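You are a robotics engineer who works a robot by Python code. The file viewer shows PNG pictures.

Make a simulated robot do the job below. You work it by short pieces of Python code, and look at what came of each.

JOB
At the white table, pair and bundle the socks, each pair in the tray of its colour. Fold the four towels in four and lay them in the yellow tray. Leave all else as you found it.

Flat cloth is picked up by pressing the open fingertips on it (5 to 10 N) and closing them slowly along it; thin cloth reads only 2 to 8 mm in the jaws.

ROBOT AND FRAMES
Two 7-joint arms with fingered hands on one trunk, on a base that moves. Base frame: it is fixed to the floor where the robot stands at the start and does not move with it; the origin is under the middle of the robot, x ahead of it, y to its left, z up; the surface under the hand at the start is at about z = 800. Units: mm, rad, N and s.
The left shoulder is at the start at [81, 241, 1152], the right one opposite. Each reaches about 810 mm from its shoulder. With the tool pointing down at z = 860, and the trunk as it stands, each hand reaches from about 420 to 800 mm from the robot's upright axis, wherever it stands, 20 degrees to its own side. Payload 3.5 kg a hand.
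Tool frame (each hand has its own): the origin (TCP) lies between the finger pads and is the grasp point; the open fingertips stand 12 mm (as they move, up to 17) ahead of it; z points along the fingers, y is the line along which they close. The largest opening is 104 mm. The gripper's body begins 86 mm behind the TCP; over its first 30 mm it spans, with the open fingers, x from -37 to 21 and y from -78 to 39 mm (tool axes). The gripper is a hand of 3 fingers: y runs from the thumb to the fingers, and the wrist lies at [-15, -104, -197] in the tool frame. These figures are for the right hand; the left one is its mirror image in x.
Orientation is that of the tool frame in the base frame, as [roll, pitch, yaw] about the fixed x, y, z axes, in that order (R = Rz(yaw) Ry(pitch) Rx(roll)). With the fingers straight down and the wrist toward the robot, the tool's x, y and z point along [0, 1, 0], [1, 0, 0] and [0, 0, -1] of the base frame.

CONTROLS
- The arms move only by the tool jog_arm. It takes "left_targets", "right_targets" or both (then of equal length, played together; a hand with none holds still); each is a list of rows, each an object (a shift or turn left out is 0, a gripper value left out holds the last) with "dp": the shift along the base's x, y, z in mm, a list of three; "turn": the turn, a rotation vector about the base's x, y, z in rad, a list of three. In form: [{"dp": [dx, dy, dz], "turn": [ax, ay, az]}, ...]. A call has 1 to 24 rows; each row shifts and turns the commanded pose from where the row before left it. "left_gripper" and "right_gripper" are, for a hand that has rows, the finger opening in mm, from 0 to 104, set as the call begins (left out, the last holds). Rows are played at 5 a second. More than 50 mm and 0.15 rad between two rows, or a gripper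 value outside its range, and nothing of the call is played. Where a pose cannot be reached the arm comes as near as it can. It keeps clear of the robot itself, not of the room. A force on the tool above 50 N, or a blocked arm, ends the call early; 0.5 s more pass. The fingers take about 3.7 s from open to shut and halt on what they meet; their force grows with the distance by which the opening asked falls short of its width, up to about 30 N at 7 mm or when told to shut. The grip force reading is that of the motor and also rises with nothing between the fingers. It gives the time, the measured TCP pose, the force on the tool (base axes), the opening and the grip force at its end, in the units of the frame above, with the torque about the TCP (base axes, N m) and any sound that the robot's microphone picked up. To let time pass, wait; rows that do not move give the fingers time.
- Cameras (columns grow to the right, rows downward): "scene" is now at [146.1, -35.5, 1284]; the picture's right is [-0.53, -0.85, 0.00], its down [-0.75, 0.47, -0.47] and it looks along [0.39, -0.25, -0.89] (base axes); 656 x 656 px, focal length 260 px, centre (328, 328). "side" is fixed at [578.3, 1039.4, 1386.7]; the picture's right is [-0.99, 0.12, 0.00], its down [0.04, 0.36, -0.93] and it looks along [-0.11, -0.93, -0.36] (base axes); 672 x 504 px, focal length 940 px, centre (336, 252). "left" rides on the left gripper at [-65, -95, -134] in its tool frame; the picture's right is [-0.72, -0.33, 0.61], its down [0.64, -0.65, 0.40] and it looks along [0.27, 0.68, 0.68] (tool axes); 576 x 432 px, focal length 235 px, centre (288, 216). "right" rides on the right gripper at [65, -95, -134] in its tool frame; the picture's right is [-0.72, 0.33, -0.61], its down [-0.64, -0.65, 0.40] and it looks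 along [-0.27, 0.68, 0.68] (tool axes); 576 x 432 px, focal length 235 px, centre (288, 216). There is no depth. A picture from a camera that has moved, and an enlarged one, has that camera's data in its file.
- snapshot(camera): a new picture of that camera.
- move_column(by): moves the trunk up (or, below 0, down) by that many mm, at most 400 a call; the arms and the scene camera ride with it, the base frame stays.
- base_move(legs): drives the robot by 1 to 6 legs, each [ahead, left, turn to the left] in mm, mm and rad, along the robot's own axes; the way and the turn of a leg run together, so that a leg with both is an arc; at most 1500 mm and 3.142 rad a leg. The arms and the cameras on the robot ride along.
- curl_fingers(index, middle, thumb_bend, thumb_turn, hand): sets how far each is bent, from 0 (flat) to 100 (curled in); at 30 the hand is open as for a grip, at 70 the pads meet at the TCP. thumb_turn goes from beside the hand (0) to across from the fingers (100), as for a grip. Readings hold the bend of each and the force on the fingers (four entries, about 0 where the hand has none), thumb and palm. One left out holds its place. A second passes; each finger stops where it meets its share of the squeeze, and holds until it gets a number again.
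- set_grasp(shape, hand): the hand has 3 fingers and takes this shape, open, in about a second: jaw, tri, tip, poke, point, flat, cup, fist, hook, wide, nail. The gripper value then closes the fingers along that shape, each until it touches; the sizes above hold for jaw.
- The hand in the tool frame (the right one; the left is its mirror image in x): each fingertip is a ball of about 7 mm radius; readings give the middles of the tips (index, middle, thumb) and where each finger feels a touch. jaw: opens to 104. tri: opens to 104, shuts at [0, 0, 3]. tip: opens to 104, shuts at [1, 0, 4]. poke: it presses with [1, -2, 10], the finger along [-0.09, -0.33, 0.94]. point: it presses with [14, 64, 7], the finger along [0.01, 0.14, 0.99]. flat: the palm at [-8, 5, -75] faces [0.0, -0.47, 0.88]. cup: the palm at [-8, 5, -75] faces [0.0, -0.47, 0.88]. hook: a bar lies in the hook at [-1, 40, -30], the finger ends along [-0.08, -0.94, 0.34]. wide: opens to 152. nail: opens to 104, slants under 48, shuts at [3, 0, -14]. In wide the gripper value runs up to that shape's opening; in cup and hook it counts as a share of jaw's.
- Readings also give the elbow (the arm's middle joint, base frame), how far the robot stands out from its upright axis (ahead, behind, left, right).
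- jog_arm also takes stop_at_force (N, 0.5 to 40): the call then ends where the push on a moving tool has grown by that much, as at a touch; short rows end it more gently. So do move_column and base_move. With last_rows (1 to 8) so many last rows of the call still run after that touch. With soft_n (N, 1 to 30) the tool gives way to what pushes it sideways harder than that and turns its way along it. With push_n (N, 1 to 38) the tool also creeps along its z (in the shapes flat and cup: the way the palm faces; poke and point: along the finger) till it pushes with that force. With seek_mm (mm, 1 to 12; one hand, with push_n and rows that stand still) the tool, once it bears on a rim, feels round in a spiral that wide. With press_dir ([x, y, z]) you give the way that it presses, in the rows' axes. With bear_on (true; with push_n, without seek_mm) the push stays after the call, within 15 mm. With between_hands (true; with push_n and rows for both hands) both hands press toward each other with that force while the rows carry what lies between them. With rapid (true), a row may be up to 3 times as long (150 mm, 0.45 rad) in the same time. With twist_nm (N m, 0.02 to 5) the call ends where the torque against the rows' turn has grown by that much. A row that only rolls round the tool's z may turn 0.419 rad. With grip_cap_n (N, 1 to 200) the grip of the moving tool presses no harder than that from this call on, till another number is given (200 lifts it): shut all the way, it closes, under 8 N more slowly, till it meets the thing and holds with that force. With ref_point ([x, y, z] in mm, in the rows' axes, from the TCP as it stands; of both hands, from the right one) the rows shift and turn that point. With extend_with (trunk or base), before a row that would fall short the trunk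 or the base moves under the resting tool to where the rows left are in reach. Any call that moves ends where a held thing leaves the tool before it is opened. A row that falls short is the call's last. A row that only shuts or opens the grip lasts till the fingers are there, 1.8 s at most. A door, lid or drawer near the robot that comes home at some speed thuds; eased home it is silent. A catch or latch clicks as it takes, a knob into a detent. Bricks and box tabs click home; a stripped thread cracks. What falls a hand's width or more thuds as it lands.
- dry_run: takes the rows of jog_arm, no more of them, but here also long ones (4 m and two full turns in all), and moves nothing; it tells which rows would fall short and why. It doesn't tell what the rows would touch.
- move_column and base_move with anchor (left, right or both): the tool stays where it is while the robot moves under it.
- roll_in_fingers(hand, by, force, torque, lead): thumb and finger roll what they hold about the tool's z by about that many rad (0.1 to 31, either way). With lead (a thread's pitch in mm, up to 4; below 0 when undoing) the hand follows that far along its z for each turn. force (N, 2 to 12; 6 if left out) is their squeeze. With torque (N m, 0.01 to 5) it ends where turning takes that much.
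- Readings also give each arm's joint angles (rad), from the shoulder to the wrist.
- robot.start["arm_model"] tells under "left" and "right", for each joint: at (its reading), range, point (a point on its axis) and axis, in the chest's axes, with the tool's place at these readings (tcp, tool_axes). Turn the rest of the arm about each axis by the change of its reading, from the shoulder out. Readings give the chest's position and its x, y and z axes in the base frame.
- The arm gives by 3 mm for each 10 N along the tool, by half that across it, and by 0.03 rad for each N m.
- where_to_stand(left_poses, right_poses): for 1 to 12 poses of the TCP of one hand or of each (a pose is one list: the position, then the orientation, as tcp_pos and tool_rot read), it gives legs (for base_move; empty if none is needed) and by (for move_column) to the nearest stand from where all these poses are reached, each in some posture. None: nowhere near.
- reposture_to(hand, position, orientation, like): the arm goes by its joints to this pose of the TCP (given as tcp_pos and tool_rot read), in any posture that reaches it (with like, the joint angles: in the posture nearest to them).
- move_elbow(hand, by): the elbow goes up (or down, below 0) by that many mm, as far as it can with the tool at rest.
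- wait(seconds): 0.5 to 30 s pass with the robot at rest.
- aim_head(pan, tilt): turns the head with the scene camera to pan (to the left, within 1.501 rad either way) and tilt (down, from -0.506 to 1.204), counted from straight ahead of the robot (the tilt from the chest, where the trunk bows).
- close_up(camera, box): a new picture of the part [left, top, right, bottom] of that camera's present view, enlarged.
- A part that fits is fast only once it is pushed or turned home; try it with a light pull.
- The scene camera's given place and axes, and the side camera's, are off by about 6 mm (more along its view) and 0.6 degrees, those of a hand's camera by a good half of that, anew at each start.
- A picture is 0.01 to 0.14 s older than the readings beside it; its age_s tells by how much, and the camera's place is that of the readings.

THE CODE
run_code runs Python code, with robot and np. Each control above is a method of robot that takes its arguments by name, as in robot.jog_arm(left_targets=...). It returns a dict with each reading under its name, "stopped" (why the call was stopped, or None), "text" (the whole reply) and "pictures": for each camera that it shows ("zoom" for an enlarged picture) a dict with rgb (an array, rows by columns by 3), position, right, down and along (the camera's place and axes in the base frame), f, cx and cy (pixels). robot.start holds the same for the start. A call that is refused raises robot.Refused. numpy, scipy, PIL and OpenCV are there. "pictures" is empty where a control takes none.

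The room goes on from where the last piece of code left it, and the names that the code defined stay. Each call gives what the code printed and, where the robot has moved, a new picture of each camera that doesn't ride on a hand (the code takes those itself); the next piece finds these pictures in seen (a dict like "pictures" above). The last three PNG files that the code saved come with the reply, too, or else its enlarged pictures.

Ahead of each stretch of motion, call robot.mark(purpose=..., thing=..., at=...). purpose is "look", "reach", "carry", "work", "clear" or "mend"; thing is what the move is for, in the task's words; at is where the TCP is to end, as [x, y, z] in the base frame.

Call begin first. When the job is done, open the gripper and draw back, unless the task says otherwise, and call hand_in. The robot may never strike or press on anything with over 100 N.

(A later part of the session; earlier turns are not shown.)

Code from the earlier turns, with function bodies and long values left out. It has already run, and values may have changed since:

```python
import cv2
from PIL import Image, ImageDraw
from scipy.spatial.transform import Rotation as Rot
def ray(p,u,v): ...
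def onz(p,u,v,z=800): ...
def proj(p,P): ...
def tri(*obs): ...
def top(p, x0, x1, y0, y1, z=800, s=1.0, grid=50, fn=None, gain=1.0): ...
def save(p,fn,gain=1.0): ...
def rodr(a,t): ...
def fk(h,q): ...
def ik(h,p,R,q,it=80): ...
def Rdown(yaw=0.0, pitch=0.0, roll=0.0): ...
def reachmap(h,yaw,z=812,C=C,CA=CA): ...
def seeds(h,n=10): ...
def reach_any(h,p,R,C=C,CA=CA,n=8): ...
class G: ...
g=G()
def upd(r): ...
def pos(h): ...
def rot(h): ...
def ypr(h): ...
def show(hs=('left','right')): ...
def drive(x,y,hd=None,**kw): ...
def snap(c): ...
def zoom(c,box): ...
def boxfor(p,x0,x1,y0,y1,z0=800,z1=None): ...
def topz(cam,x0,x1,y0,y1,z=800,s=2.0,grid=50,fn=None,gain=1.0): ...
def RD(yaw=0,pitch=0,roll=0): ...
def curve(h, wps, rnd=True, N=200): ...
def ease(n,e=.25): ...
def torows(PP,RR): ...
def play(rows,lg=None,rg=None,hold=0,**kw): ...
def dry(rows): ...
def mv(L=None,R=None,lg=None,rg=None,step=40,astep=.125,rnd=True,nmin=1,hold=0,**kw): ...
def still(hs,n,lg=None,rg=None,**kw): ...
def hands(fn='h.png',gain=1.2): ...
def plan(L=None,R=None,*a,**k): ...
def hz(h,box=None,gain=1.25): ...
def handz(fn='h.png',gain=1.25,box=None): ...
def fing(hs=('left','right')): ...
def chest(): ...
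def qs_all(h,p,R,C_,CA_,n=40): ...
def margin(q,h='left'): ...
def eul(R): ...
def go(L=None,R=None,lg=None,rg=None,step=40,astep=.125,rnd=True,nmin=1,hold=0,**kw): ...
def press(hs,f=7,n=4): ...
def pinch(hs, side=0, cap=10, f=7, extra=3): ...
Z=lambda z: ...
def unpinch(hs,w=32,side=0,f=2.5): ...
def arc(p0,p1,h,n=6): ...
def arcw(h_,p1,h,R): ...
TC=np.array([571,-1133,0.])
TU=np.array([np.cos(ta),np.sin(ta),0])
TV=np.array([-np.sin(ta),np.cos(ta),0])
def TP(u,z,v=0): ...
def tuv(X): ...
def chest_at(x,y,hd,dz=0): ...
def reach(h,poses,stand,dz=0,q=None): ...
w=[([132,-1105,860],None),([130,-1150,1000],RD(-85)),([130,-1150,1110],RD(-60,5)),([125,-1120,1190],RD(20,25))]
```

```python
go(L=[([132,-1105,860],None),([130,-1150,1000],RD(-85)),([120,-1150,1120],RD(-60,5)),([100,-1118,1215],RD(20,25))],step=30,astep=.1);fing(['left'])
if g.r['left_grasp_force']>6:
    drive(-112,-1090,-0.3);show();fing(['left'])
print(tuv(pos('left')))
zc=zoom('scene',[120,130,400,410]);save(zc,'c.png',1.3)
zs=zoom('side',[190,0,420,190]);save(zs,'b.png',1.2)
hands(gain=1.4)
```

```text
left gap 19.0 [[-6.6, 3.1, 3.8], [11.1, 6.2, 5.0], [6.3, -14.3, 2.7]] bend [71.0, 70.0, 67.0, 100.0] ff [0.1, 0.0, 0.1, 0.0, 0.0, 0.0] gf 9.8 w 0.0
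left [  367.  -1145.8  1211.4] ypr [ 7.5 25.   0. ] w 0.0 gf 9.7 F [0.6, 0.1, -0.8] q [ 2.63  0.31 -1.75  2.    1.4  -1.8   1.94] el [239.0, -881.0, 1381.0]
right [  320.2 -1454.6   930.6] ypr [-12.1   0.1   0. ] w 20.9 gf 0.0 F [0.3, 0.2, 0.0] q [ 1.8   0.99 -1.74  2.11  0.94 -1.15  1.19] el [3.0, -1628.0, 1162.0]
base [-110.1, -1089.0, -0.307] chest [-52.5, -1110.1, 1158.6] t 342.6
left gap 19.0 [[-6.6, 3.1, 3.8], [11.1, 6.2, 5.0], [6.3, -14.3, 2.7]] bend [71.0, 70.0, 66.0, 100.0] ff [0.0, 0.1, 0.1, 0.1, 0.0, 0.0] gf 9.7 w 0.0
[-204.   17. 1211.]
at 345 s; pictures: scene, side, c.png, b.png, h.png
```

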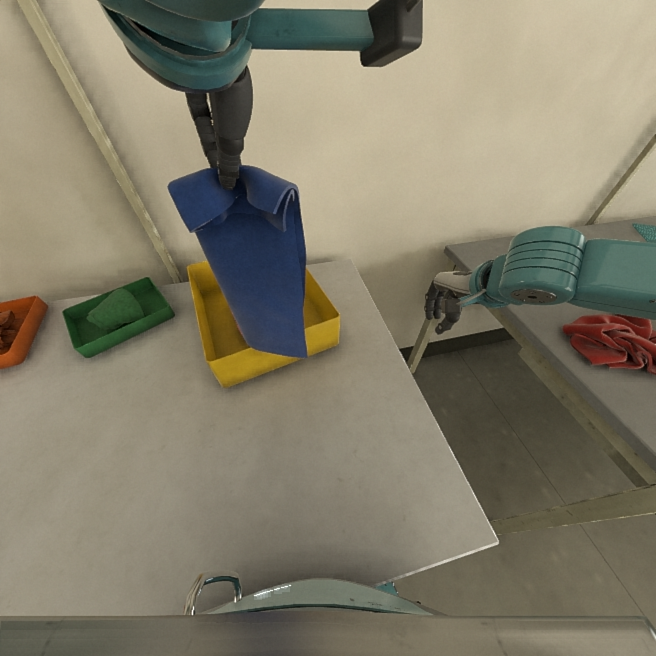

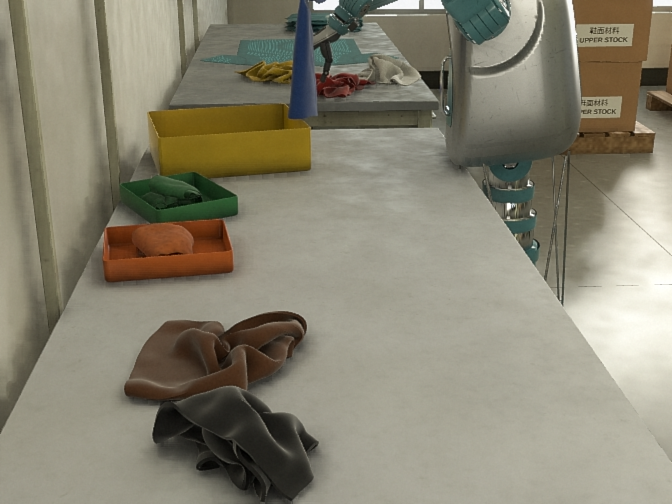

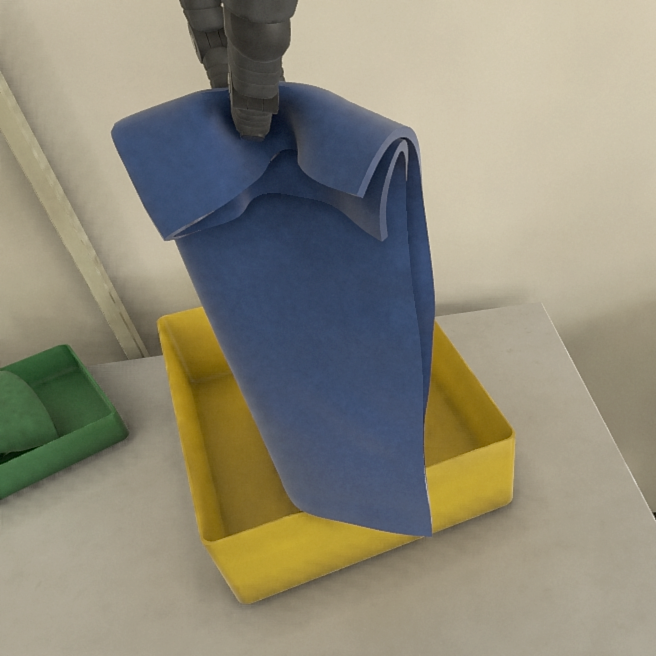

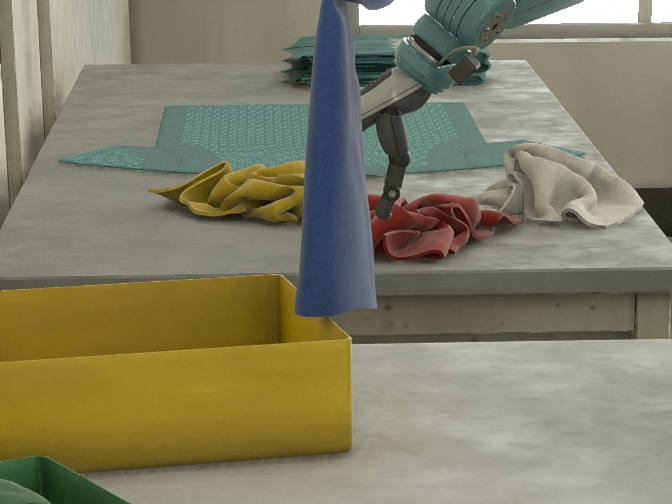

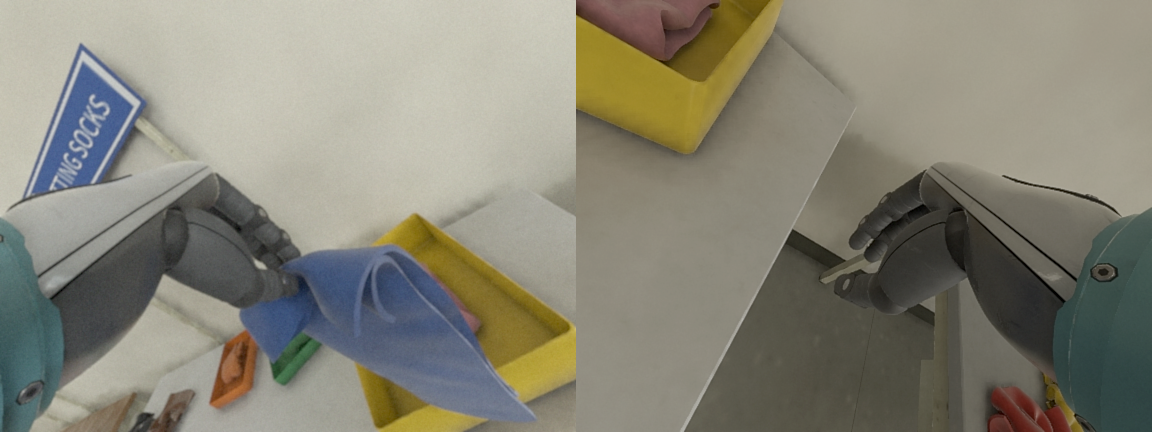

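```python
A_,e1=tri((zc,300,508),(zs,300,314));B_,e2=tri((zc,431,535),(zs,377,307))
print(tuv(A_),e1,tuv(B_),e2, tri((zc,431,535),(g.hl,535,421)))
d=A_-B_;print(np.degrees(np.arctan2(d[1],d[0]))-90,np.linalg.norm(d))
save(zoom('right',[0,0,200,110]),'a.png',1.4)
```

```text
[-149.   69.  893.] [11.6, 11.6] [-231.  -19.  882.] [0.4, 0.4] (array([  368.56736071, -1189.79645692,   848.66315739]), [1.4, 1.4])
-34.54765347403044 120.66393913876674
at 347 s; pictures: a.png
```

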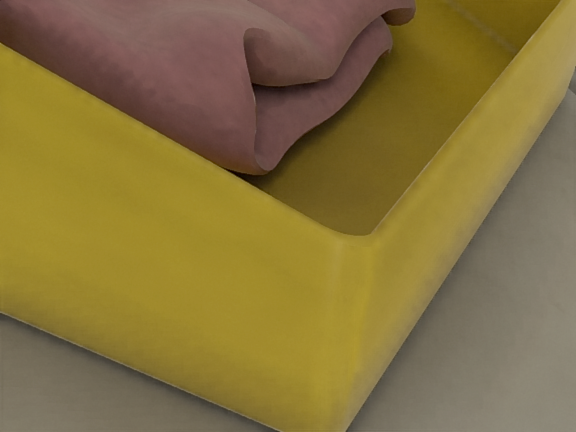

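```python
def RT(yaw,pitch=0,roll=0): return Rot.from_rotvec(TU*np.radians(roll)).as_matrix()@Rot.from_rotvec(-TV*np.radians(pitch)).as_matrix()@RD(yaw)
w=[(TP(-185,1240,10),RT(14,25)),(TP(-110,1232,-8),None),(TP(-92,1180,-12),RT(36,22))]
print(dry(plan(L=w+[(TP(-85,1150,-12),None),(TP(0,1060,-12),RT(30,24)),(TP(95,960,-12),RT(22,30)),(TP(40,925,-12),RT(28,15)),(TP(-20,870,-12),RT(30,0))],step=30,rnd=False))[:400])
go(L=w,step=16,astep=.07);show(['left']);fing(['left'])
zc=zoom('scene',[170,170,370,390]);save(zc,'c.png',1.3)
zs=zoom('side',[150,0,380,190]);save(zs,'b.png',1.2)
hands(gain=1.4)
```

```text
every row is in reach
left fingertips at the last pose, as now bent (base frame): [[558.0, -1151.0, 866.0], [552.0, -1135.0, 865.0], [537.0, -1149.0, 867.0]]
left [  481.8 -1158.4  1179.6] ypr [ 34.2  19.6 -10. ] w 0.0 gf 9.8 F [0.6, 0.1, -0.8] q [ 2.41  0.15 -1.9   1.48  1.32 -1.84  2.09] el [275.0, -941.0, 1337.0]
base [-109.6, -1088.9, -0.307] chest [-52.6, -1109.9, 1159.4] t 350.0
left gap 18.5 [[-6.6, 3.1, 3.8], [11.1, 6.2, 5.0], [8.1, -13.8, 2.6]] bend [71.0, 70.0, 67.0, 100.0] ff [0.0, 0.0, 0.0, 0.0, 0.0, 0.1] gf 9.8 w 0.0
at 352 s; pictures: scene, side, c.png, b.png, h.png
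```

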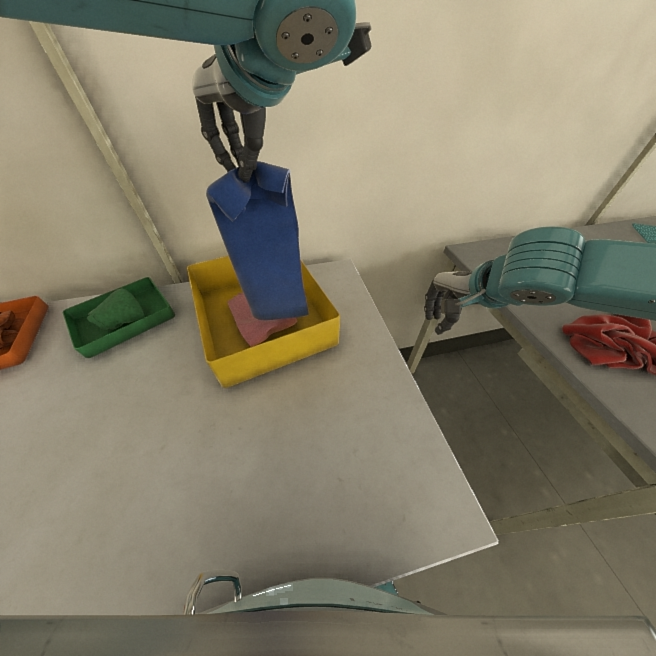

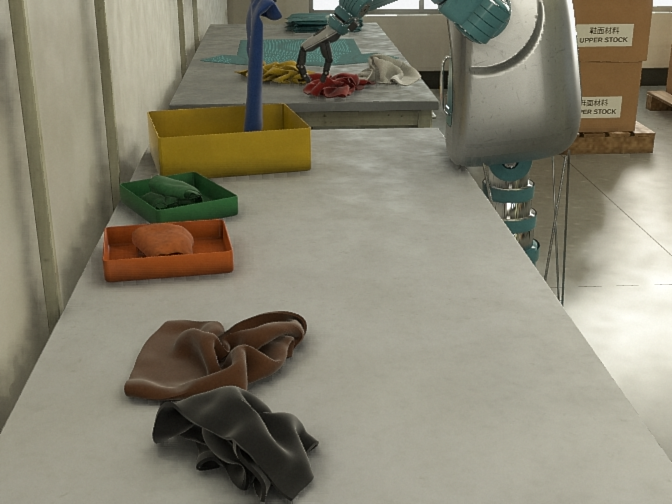

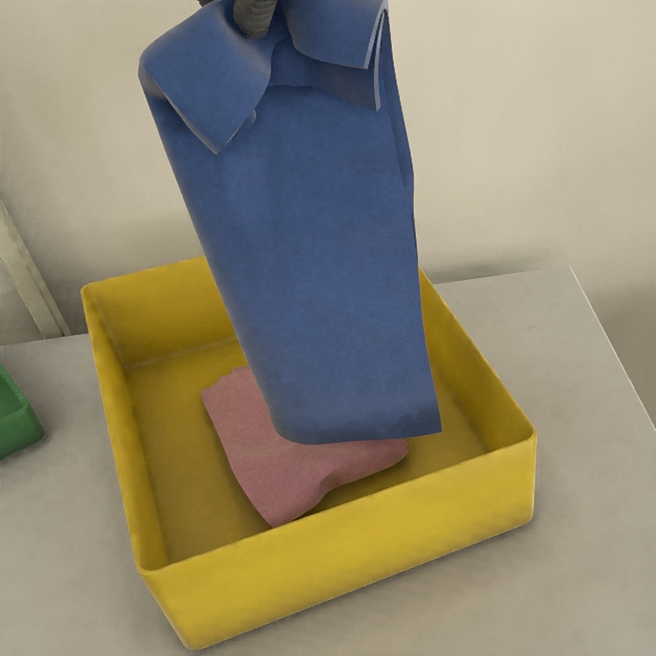

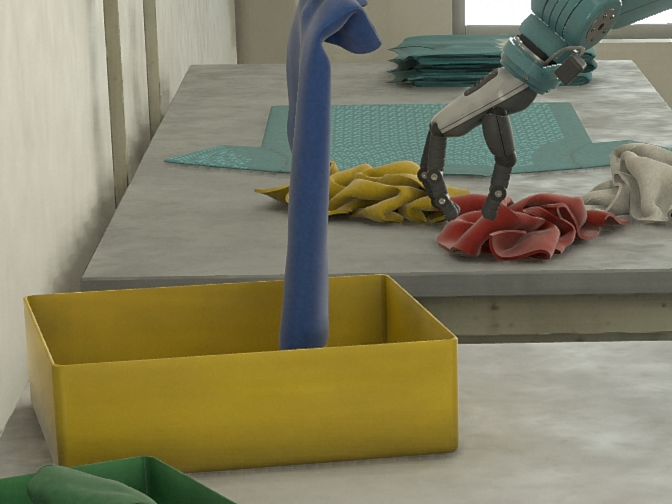

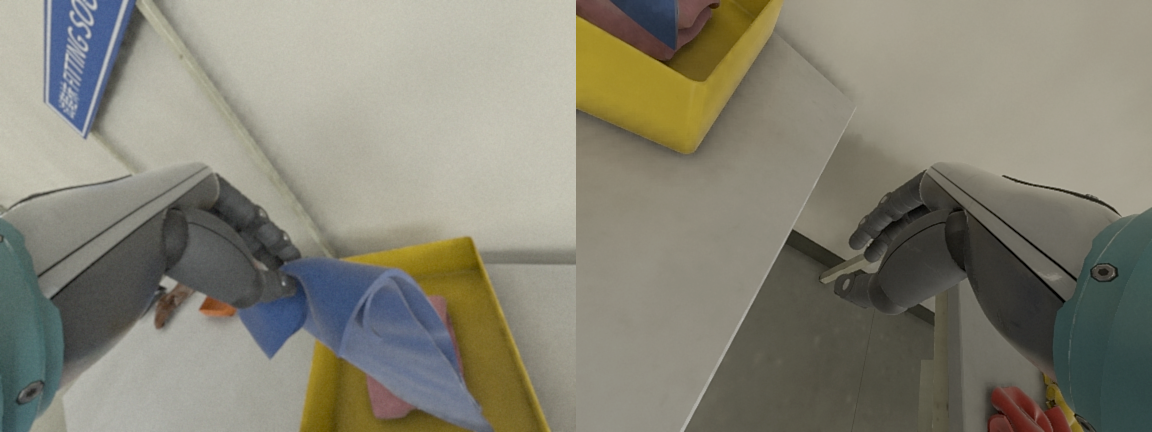

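```python
B_,e=tri((zc,441,432),(g.hr,100,49));print(tuv(B_),e)
print(tuv(onz(zc,290,442,B_[2])),tuv(onz(zc,441,432,B_[2])))
for nm,u_,v_,z_ in (('pink NL',273,527,808),('pink NR',408,455,820),('pink FL',203,393,815),('rim NL',143,571,896),('rim NR',535,437,896)): print(nm,tuv(onz(zc,u_,v_,z_)))
```

```text
[-85. -86. 843.] [1.2, 1.2]
[-43.  31. 843.] [-87. -85. 843.]
pink NL [-94.  67. 808.]
pink NR [-78. -57. 820.]
pink FL [ 81.  85. 815.]
rim NL [-167.  150.  896.]
rim NR [-170. -128.  896.]
at 352 s; pictures: none, as the robot has not moved
```

```python
robot.mark(purpose='work',thing='blue towel: lay the first half in the tray',at=TP(95,960,10).tolist())
go(L=[(TP(-100,1186,16),RT(42,22)),(TP(-98,1155,17),None),(TP(-70,1120,16),RT(41,22)),(TP(-5,1058,14),RT(34,24))],step=14,astep=.07);show(['left']);fing(['left'])
zc=zoom('scene',[170,200,360,390]);save(zc,'c.png',1.3)
zs=zoom('side',[150,0,380,190]);save(zs,'b.png',1.2)
save(zoom('right',[0,0,200,110]),'a.png',1.4)
```

```text
left [  564.1 -1119.4  1058.6] ypr [ 32.2  22.  -10. ] w 0.0 gf 10.0 F [0.3, 0.3, -0.9] q [ 2.23  0.23 -2.14  1.5   1.11 -1.57  2.19] el [311.0, -924.0, 1281.0]
base [-109.6, -1088.9, -0.307] chest [-52.1, -1110.0, 1157.9] t 355.5
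left gap 18.5 [[-6.6, 3.1, 3.8], [11.1, 6.2, 5.0], [8.1, -13.8, 2.6]] bend [71.0, 70.0, 67.0, 100.0] ff [0.1, 0.0, 0.0, 0.0, 0.1, 0.0] gf 10.0 w 0.0
at 356 s; pictures: scene, side, c.png, b.png, a.png
```

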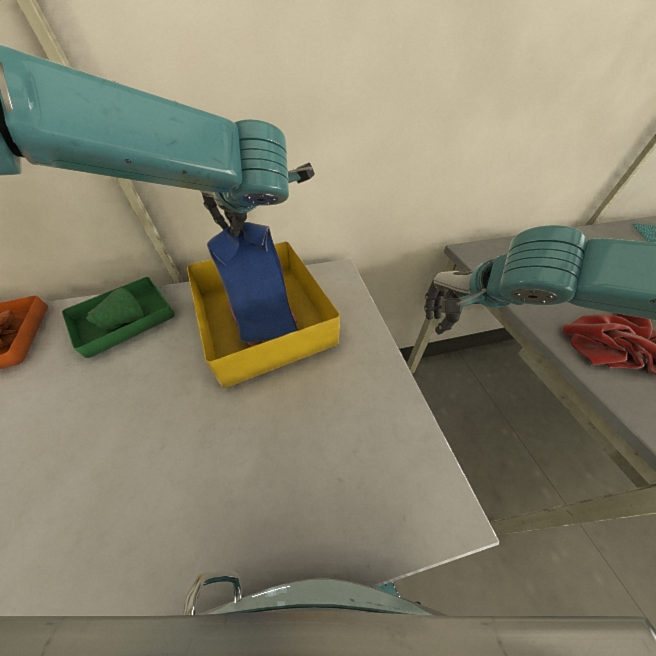

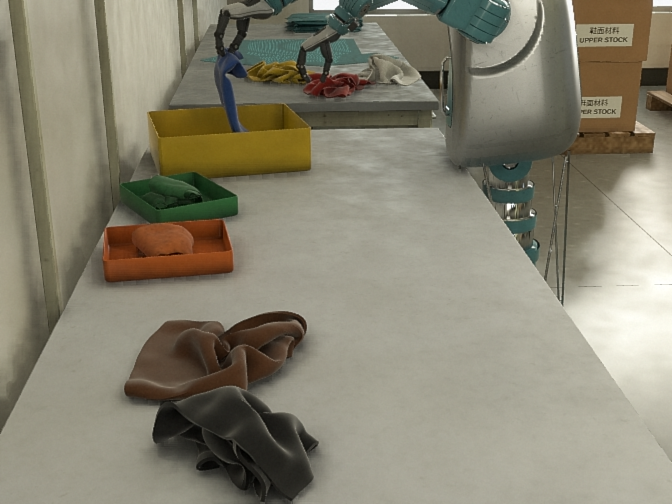

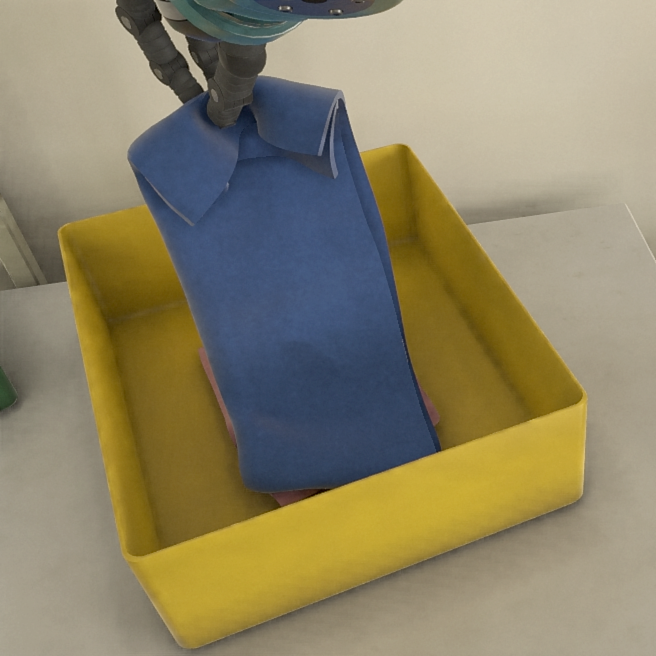

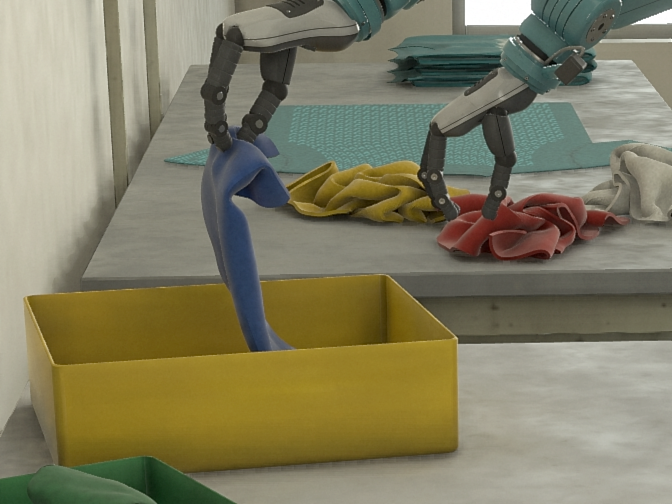

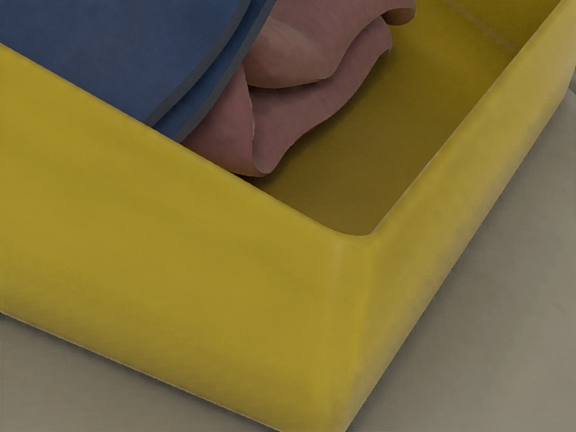

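```python
zl=snap('left');save(zl,'a.png',1.4)
def topT(p,z,fn=None,gain=1.3,s=2.0,half=(180,150)):
    us=np.arange(half[0],-half[0],-1/s);vs=np.arange(half[1],-half[1],-1/s)
    U,V=np.meshgrid(us,vs,indexing='ij');P=TC+U[...,None]*TU+V[...,None]*TV+np.array([0,0,z])
    uv,a=proj(p,P);uv[a<=1]=-10
    im=cv2.remap(np.ascontiguousarray(p['rgb']),(uv[...,0]-.5).astype('f4'),(uv[...,1]-.5).astype('f4'),cv2.INTER_CUBIC)
    im=(255*(im/255.)**(1/gain)).astype('u1');ov=im.copy()
    for k in range(-150,151,50):
        r_=int((half[0]-k)*s);c_=int((half[1]-k)*s);cv2.line(ov,(0,r_),(im.shape[1],r_),(255,255,255),1);cv2.line(ov,(c_,0),(c_,im.shape[0]),(255,255,255),1)
    im=cv2.addWeighted(ov,.3,im,.7,0)
    for k in range(-150,151,50):
        cv2.putText(im,str(k),(2,int((half[0]-k)*s)-2),0,.4,(0,255,255),1);cv2.putText(im,str(k),(int((half[1]-k)*s)+2,12),0,.4,(255,255,255),1)
    if fn: Image.fromarray(im).save(fn)
    return im
Image.fromarray(np.hstack([topT(zc,830,s=1.6),topT(zl,830,s=1.6)])).save('b.png')
```

```text
at 356 s; pictures: a.png, b.png
```

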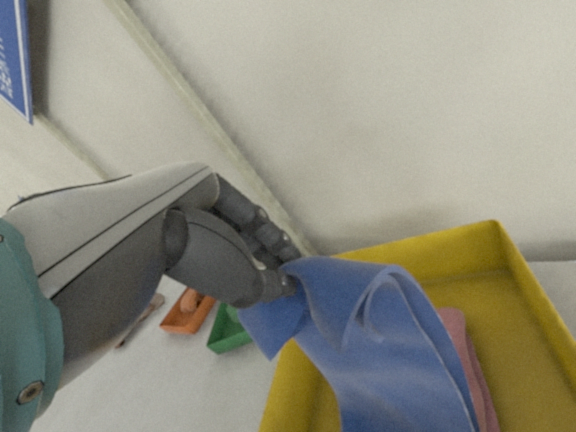

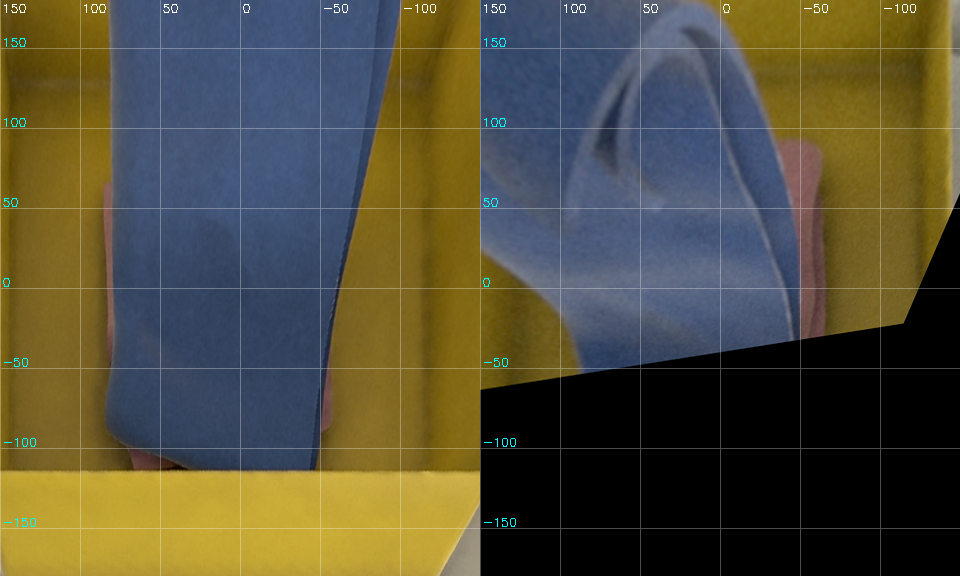

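```python
go(L=[(TP(50,1012,12),RT(28,28)),(TP(97,962,10),RT(24,30))],step=16,astep=.07)
Image.fromarray(topT(zoom('scene',[180,220,350,390]),832,s=1.6)).save('b.png')
robot.mark(purpose='work',thing='blue towel: second fold',at=TP(-45,866,10).tolist())
go(L=[(TP(75,945,10),RT(26,22)),(TP(20,930,10),RT(29,10)),(TP(-20,902,10),RT(30,2))],step=14,astep=.08);show(['left']);fing(['left'])
zc=zoom('scene',[175,230,345,390]);save(zc,'c.png',1.3)
zl=snap('left');save(zl,'a.png',1.4)
```

```text
left [  549.2 -1125.7   901.3] ypr [29.5  1.9 -0.7] w 0.0 gf 9.9 F [0.5, 0.7, 0.2] q [ 1.87  0.27 -2.    1.31  1.13 -1.43  1.95] el [338.0, -921.0, 1181.0]
base [-109.6, -1088.9, -0.307] chest [-52.3, -1109.9, 1158.5] t 362.1
left gap 18.3 [[-5.7, 2.4, 2.4], [10.9, 4.8, 4.1], [6.5, -14.7, 3.0]] bend [71.0, 70.0, 68.0, 100.0] ff [0.0, 0.0, 0.0, 0.1, 0.1, 0.1] gf 9.9 w 0.0
at 363 s; pictures: scene, side, b.png, c.png, a.png
```

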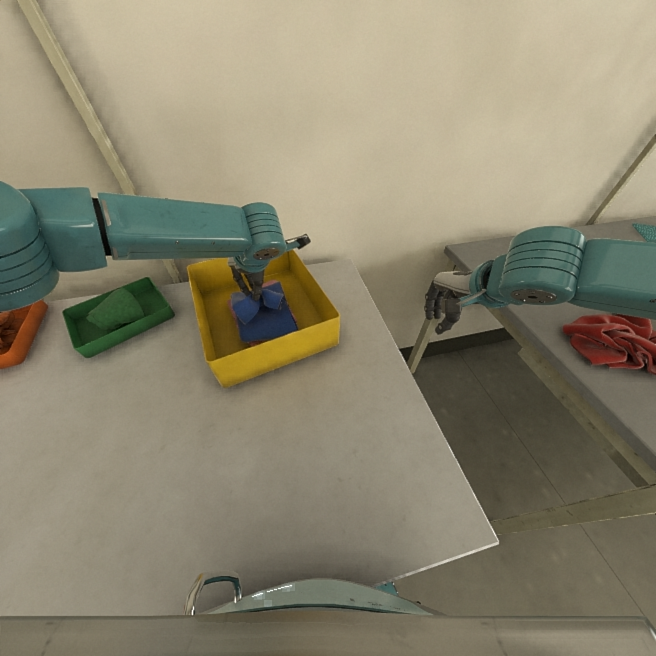

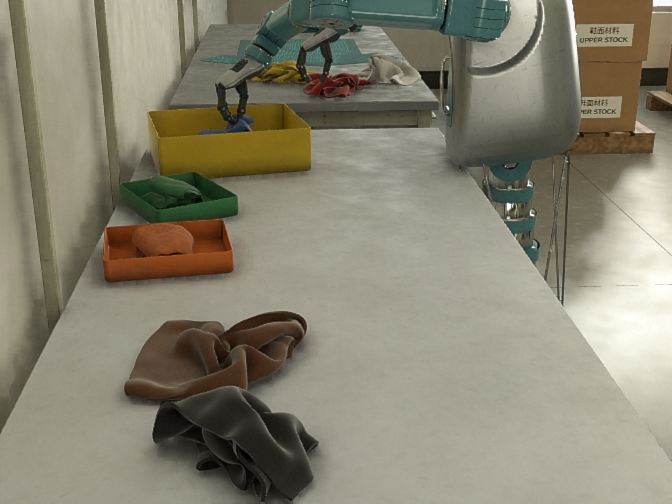

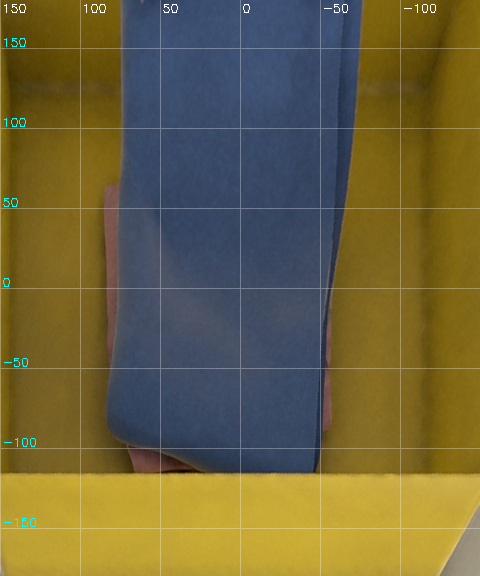

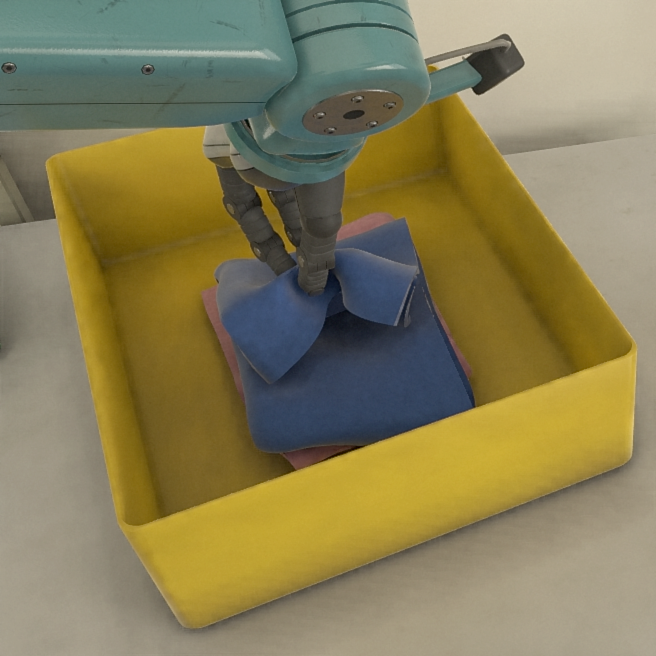

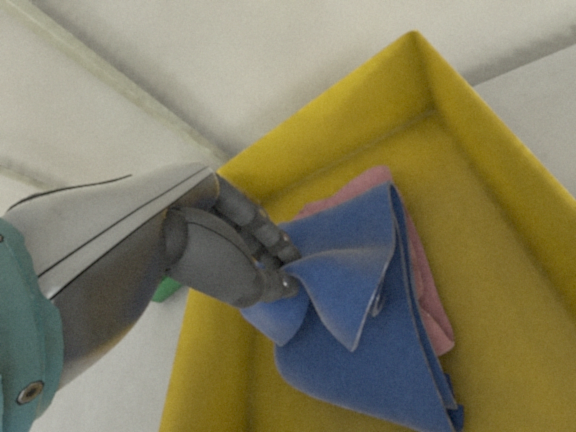

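```python
for nm,a,b in (('left flap',(270,382),(283,346)),('right flap',(394,325),(353,350)),('right inner',(407,326),(376,316)),('fold right',(405,218),(391,184)),('low left',(258,449),(283,376))):
    X,e=tri((zc,*a),(zl,*b));print(nm,tuv(X),e)
print(tuv(pos('left')))
Image.fromarray(np.hstack([topT(zc,832,s=1.6),topT(zl,832,s=1.6)])).save('b.png')
save(zoom('side',[180,90,300,150]),'c.png',1.3)
```

```text
left flap [-67.  61. 857.] [3.0, 3.0]
right flap [-78. -15. 884.] [1.2, 1.2]
right inner [-58. -26. 860.] [0.4, 0.4]
fold right [ 46. -62. 858.] [2.3, 2.3]
low left [-90.  82. 831.] [1.5, 1.5]
[-20.  10. 901.]
at 366 s; pictures: b.png, c.png
```

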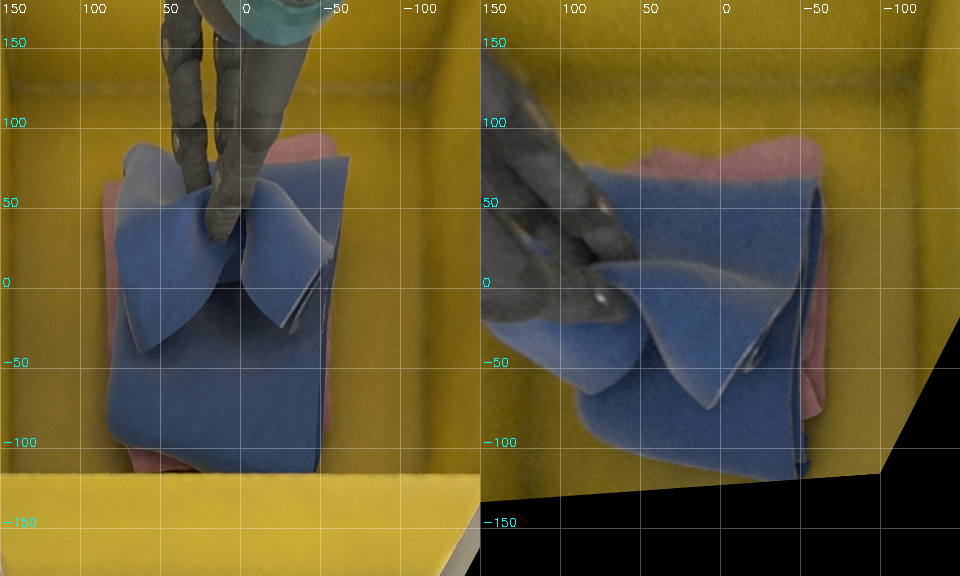

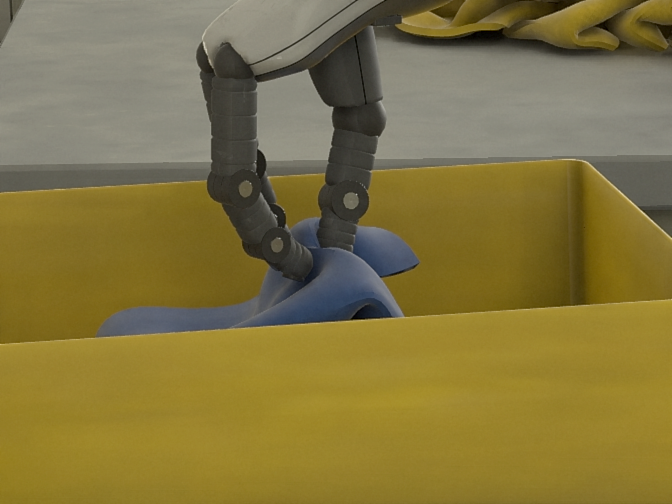

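```python
go(L=[(TP(-50,900,8),RT(25,-14)),(TP(-49,882,8),None),(TP(-46,866,8),RT(25,-14))],step=10,astep=.08);show(['left']);fing(['left'])
zc=zoom('scene',[175,230,345,390]);save(zc,'c.png',1.3)
zl=snap('left');save(zl,'a.png',1.4)
```

```text
left [  524.2 -1132.6   866. ] ypr [ 24.8 -13.6   4.1] w 0.0 gf 10.1 F [-0.7, 0.2, 1.2] q [ 1.78  0.27 -1.93  1.15  1.34 -1.37  1.67] el [339.0, -923.0, 1159.0]
base [-109.6, -1088.9, -0.307] chest [-52.5, -1110.0, 1158.9] t 371.4
left gap 18.2 [[-5.7, 2.4, 2.4], [10.9, 4.8, 4.1], [6.1, -14.6, 2.7]] bend [71.0, 71.0, 68.0, 100.0] ff [0.1, 0.0, 0.1, 0.0, 0.1, 0.1] gf 10.1 w 0.0
at 371 s; pictures: scene, side, c.png, a.png
```

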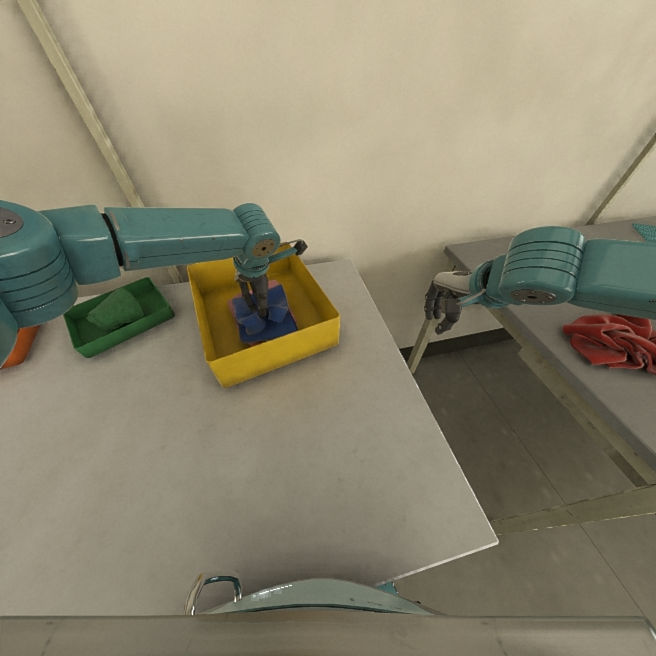

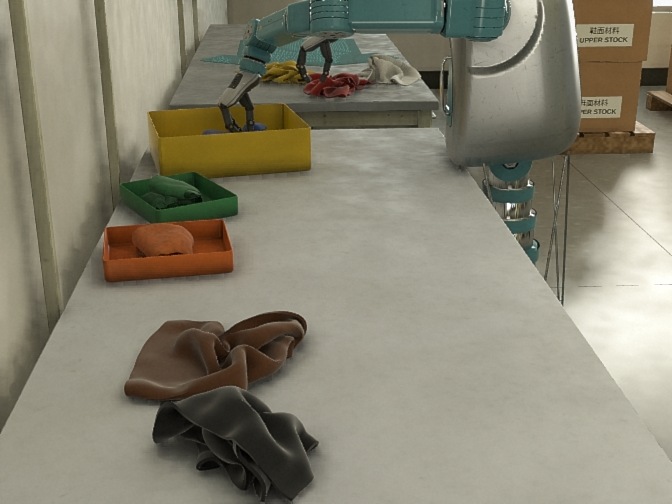

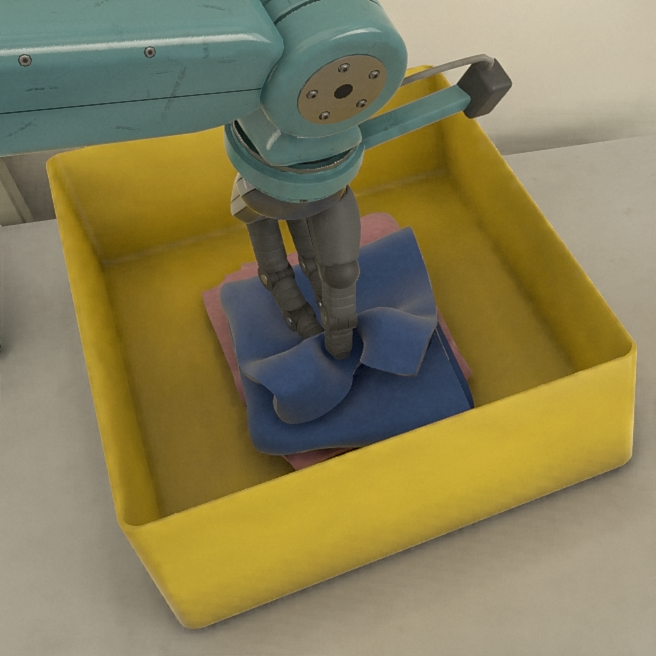

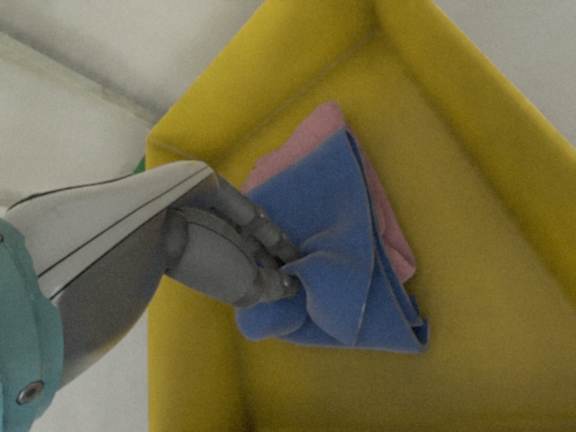

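```python
save(zoom('scene',[225,280,305,350]),'c.png',1.6)
save(zoom('left',[225,230,445,380]),'a.png',1.6)
save(zoom('right',[0,0,200,110]),'b.png',1.6)
```

```text
at 371 s; pictures: c.png, a.png, b.png
```

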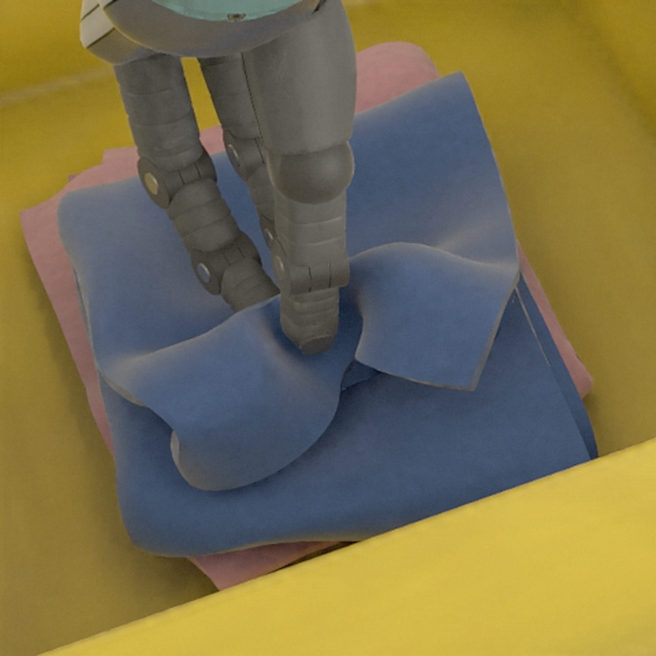

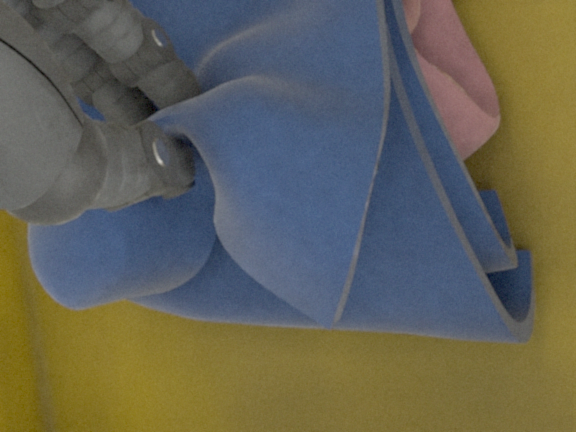

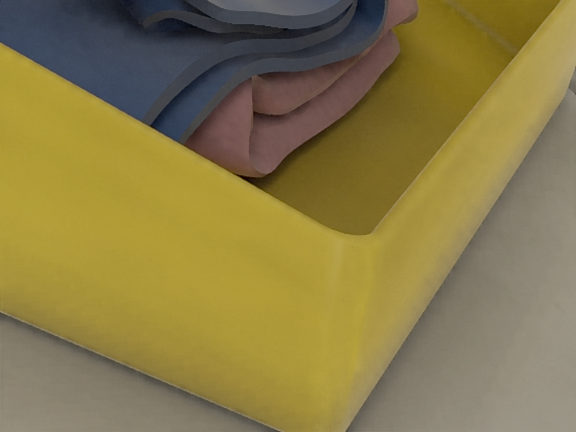

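```python
robot.mark(purpose='mend',thing='blue towel: lay it again',at=TP(-139,1175,17).tolist())
go(L=[(TP(-30,930,10),RT(28,0)),(TP(-30,1040,12),RT(32,14)),(TP(-100,1170,16),RT(40,22)),(TP(-139,1178,17),RT(42,22))],step=22,astep=.08);show(['left']);fing(['left'])
zc=zoom('scene',[170,170,370,390]);save(zc,'c.png',1.3)
zs=zoom('side',[150,0,380,190]);save(zs,'b.png',1.2)
hands(gain=1.4)
```

```text
left [  431.  -1135.7  1178.3] ypr [ 39.9  18.6 -11.7] w 0.0 gf 10.3 F [1.3, 0.4, -0.6] q [ 2.56  0.16 -1.96  1.67  1.52 -1.86  2.32] el [251.0, -928.0, 1367.0]
base [-109.6, -1088.9, -0.307] chest [-52.5, -1110.0, 1158.7] t 376.1
left gap 17.6 [[-5.9, 3.1, 3.7], [11.4, 6.2, 5.3], [6.6, -12.9, 3.1]] bend [70.0, 69.0, 67.0, 100.0] ff [0.0, 0.0, 0.1, 0.0, 0.0, 0.0] gf 10.3 w 0.0
at 378 s; pictures: scene, side, c.png, b.png, h.png
```

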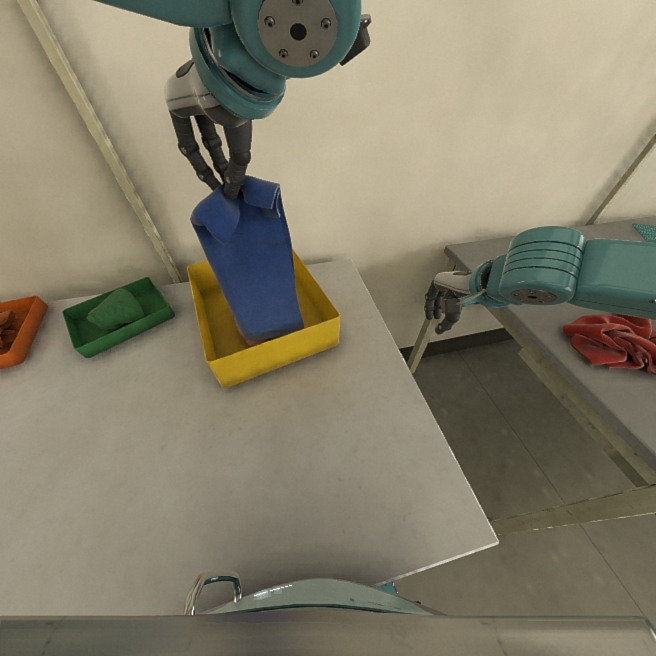

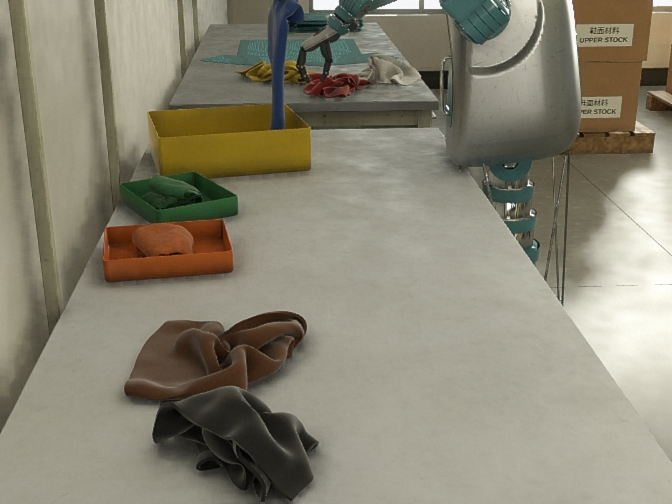

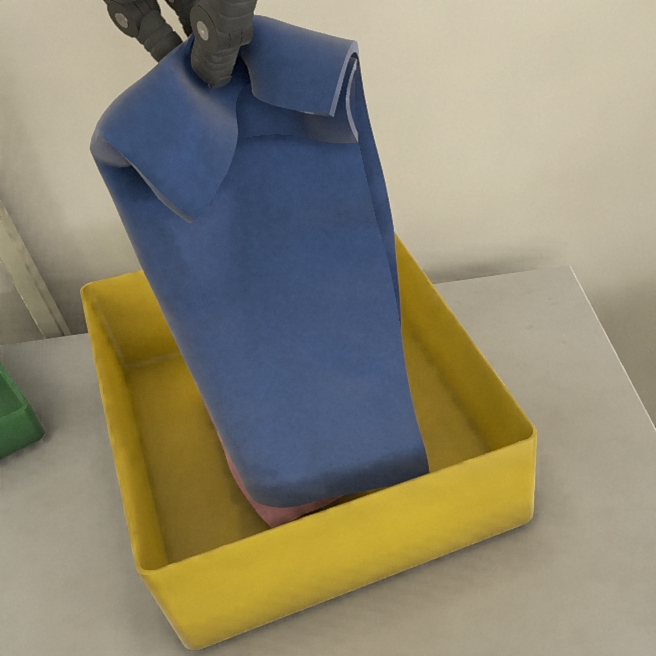

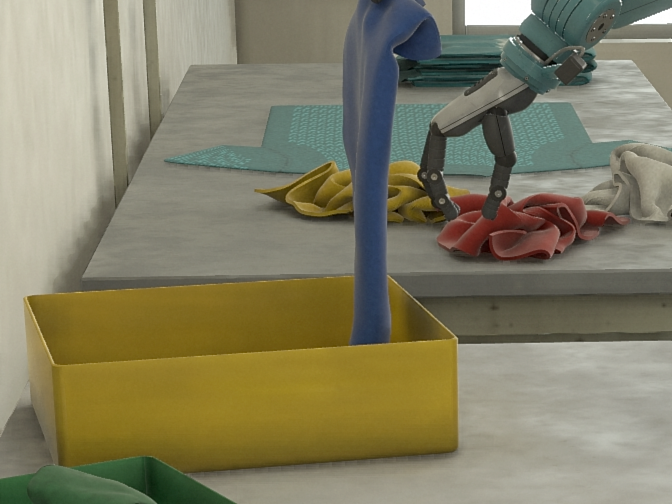

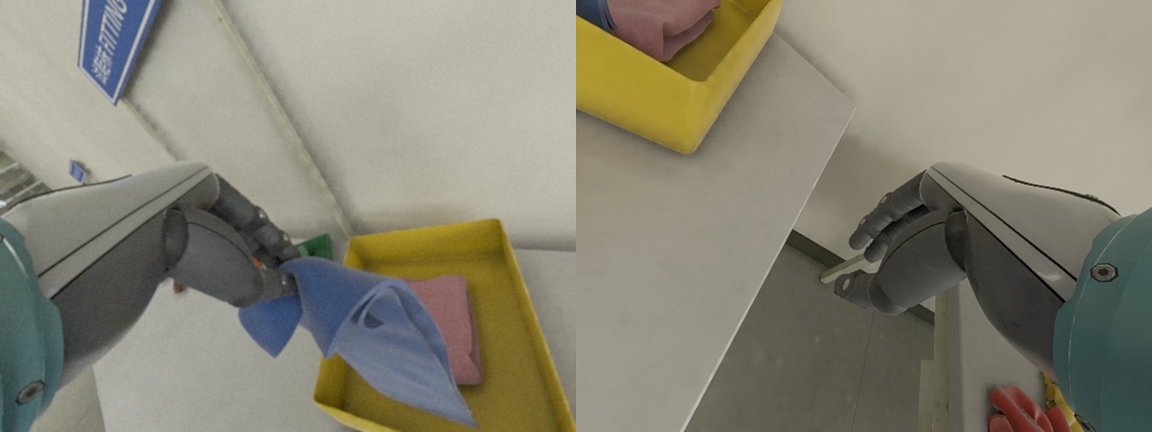

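```python
robot.mark(purpose='work',thing='blue towel: lay the first half in the tray',at=TP(108,972,10).tolist())
go(L=[(TP(-135,1154,17),None),(TP(-60,1150,16),RT(42,22)),(TP(10,1085,14),RT(36,24)),(TP(108,975,10),RT(26,30))],step=16,astep=.07);show(['left']);fing(['left'])
zc=zoom('scene',[180,220,350,390]);save(zc,'c.png',1.4)
Image.fromarray(topT(zc,832,s=1.6)).save('b.png')
save(zoom('right',[0,0,200,110]),'a.png',1.6)
```

```text
left [  677.  -1107.2   974.8] ypr [23.8 29.1 -8.9] w 0.0 gf 10.2 F [1.2, 0.4, -0.6] q [ 1.87  0.22 -2.1   1.06  0.71 -1.27  2.01] el [336.0, -937.0, 1181.0]
base [-109.6, -1088.9, -0.307] chest [-52.6, -1109.9, 1159.4] t 384.1
left gap 18.1 [[-5.8, 3.9, 3.7], [10.7, 7.4, 5.4], [6.3, -12.5, 3.0]] bend [70.0, 69.0, 67.0, 100.0] ff [0.1, 0.0, 0.0, 0.1, 0.0, 0.1] gf 10.2 w 0.0
at 386 s; pictures: scene, side, c.png, b.png, a.png
```

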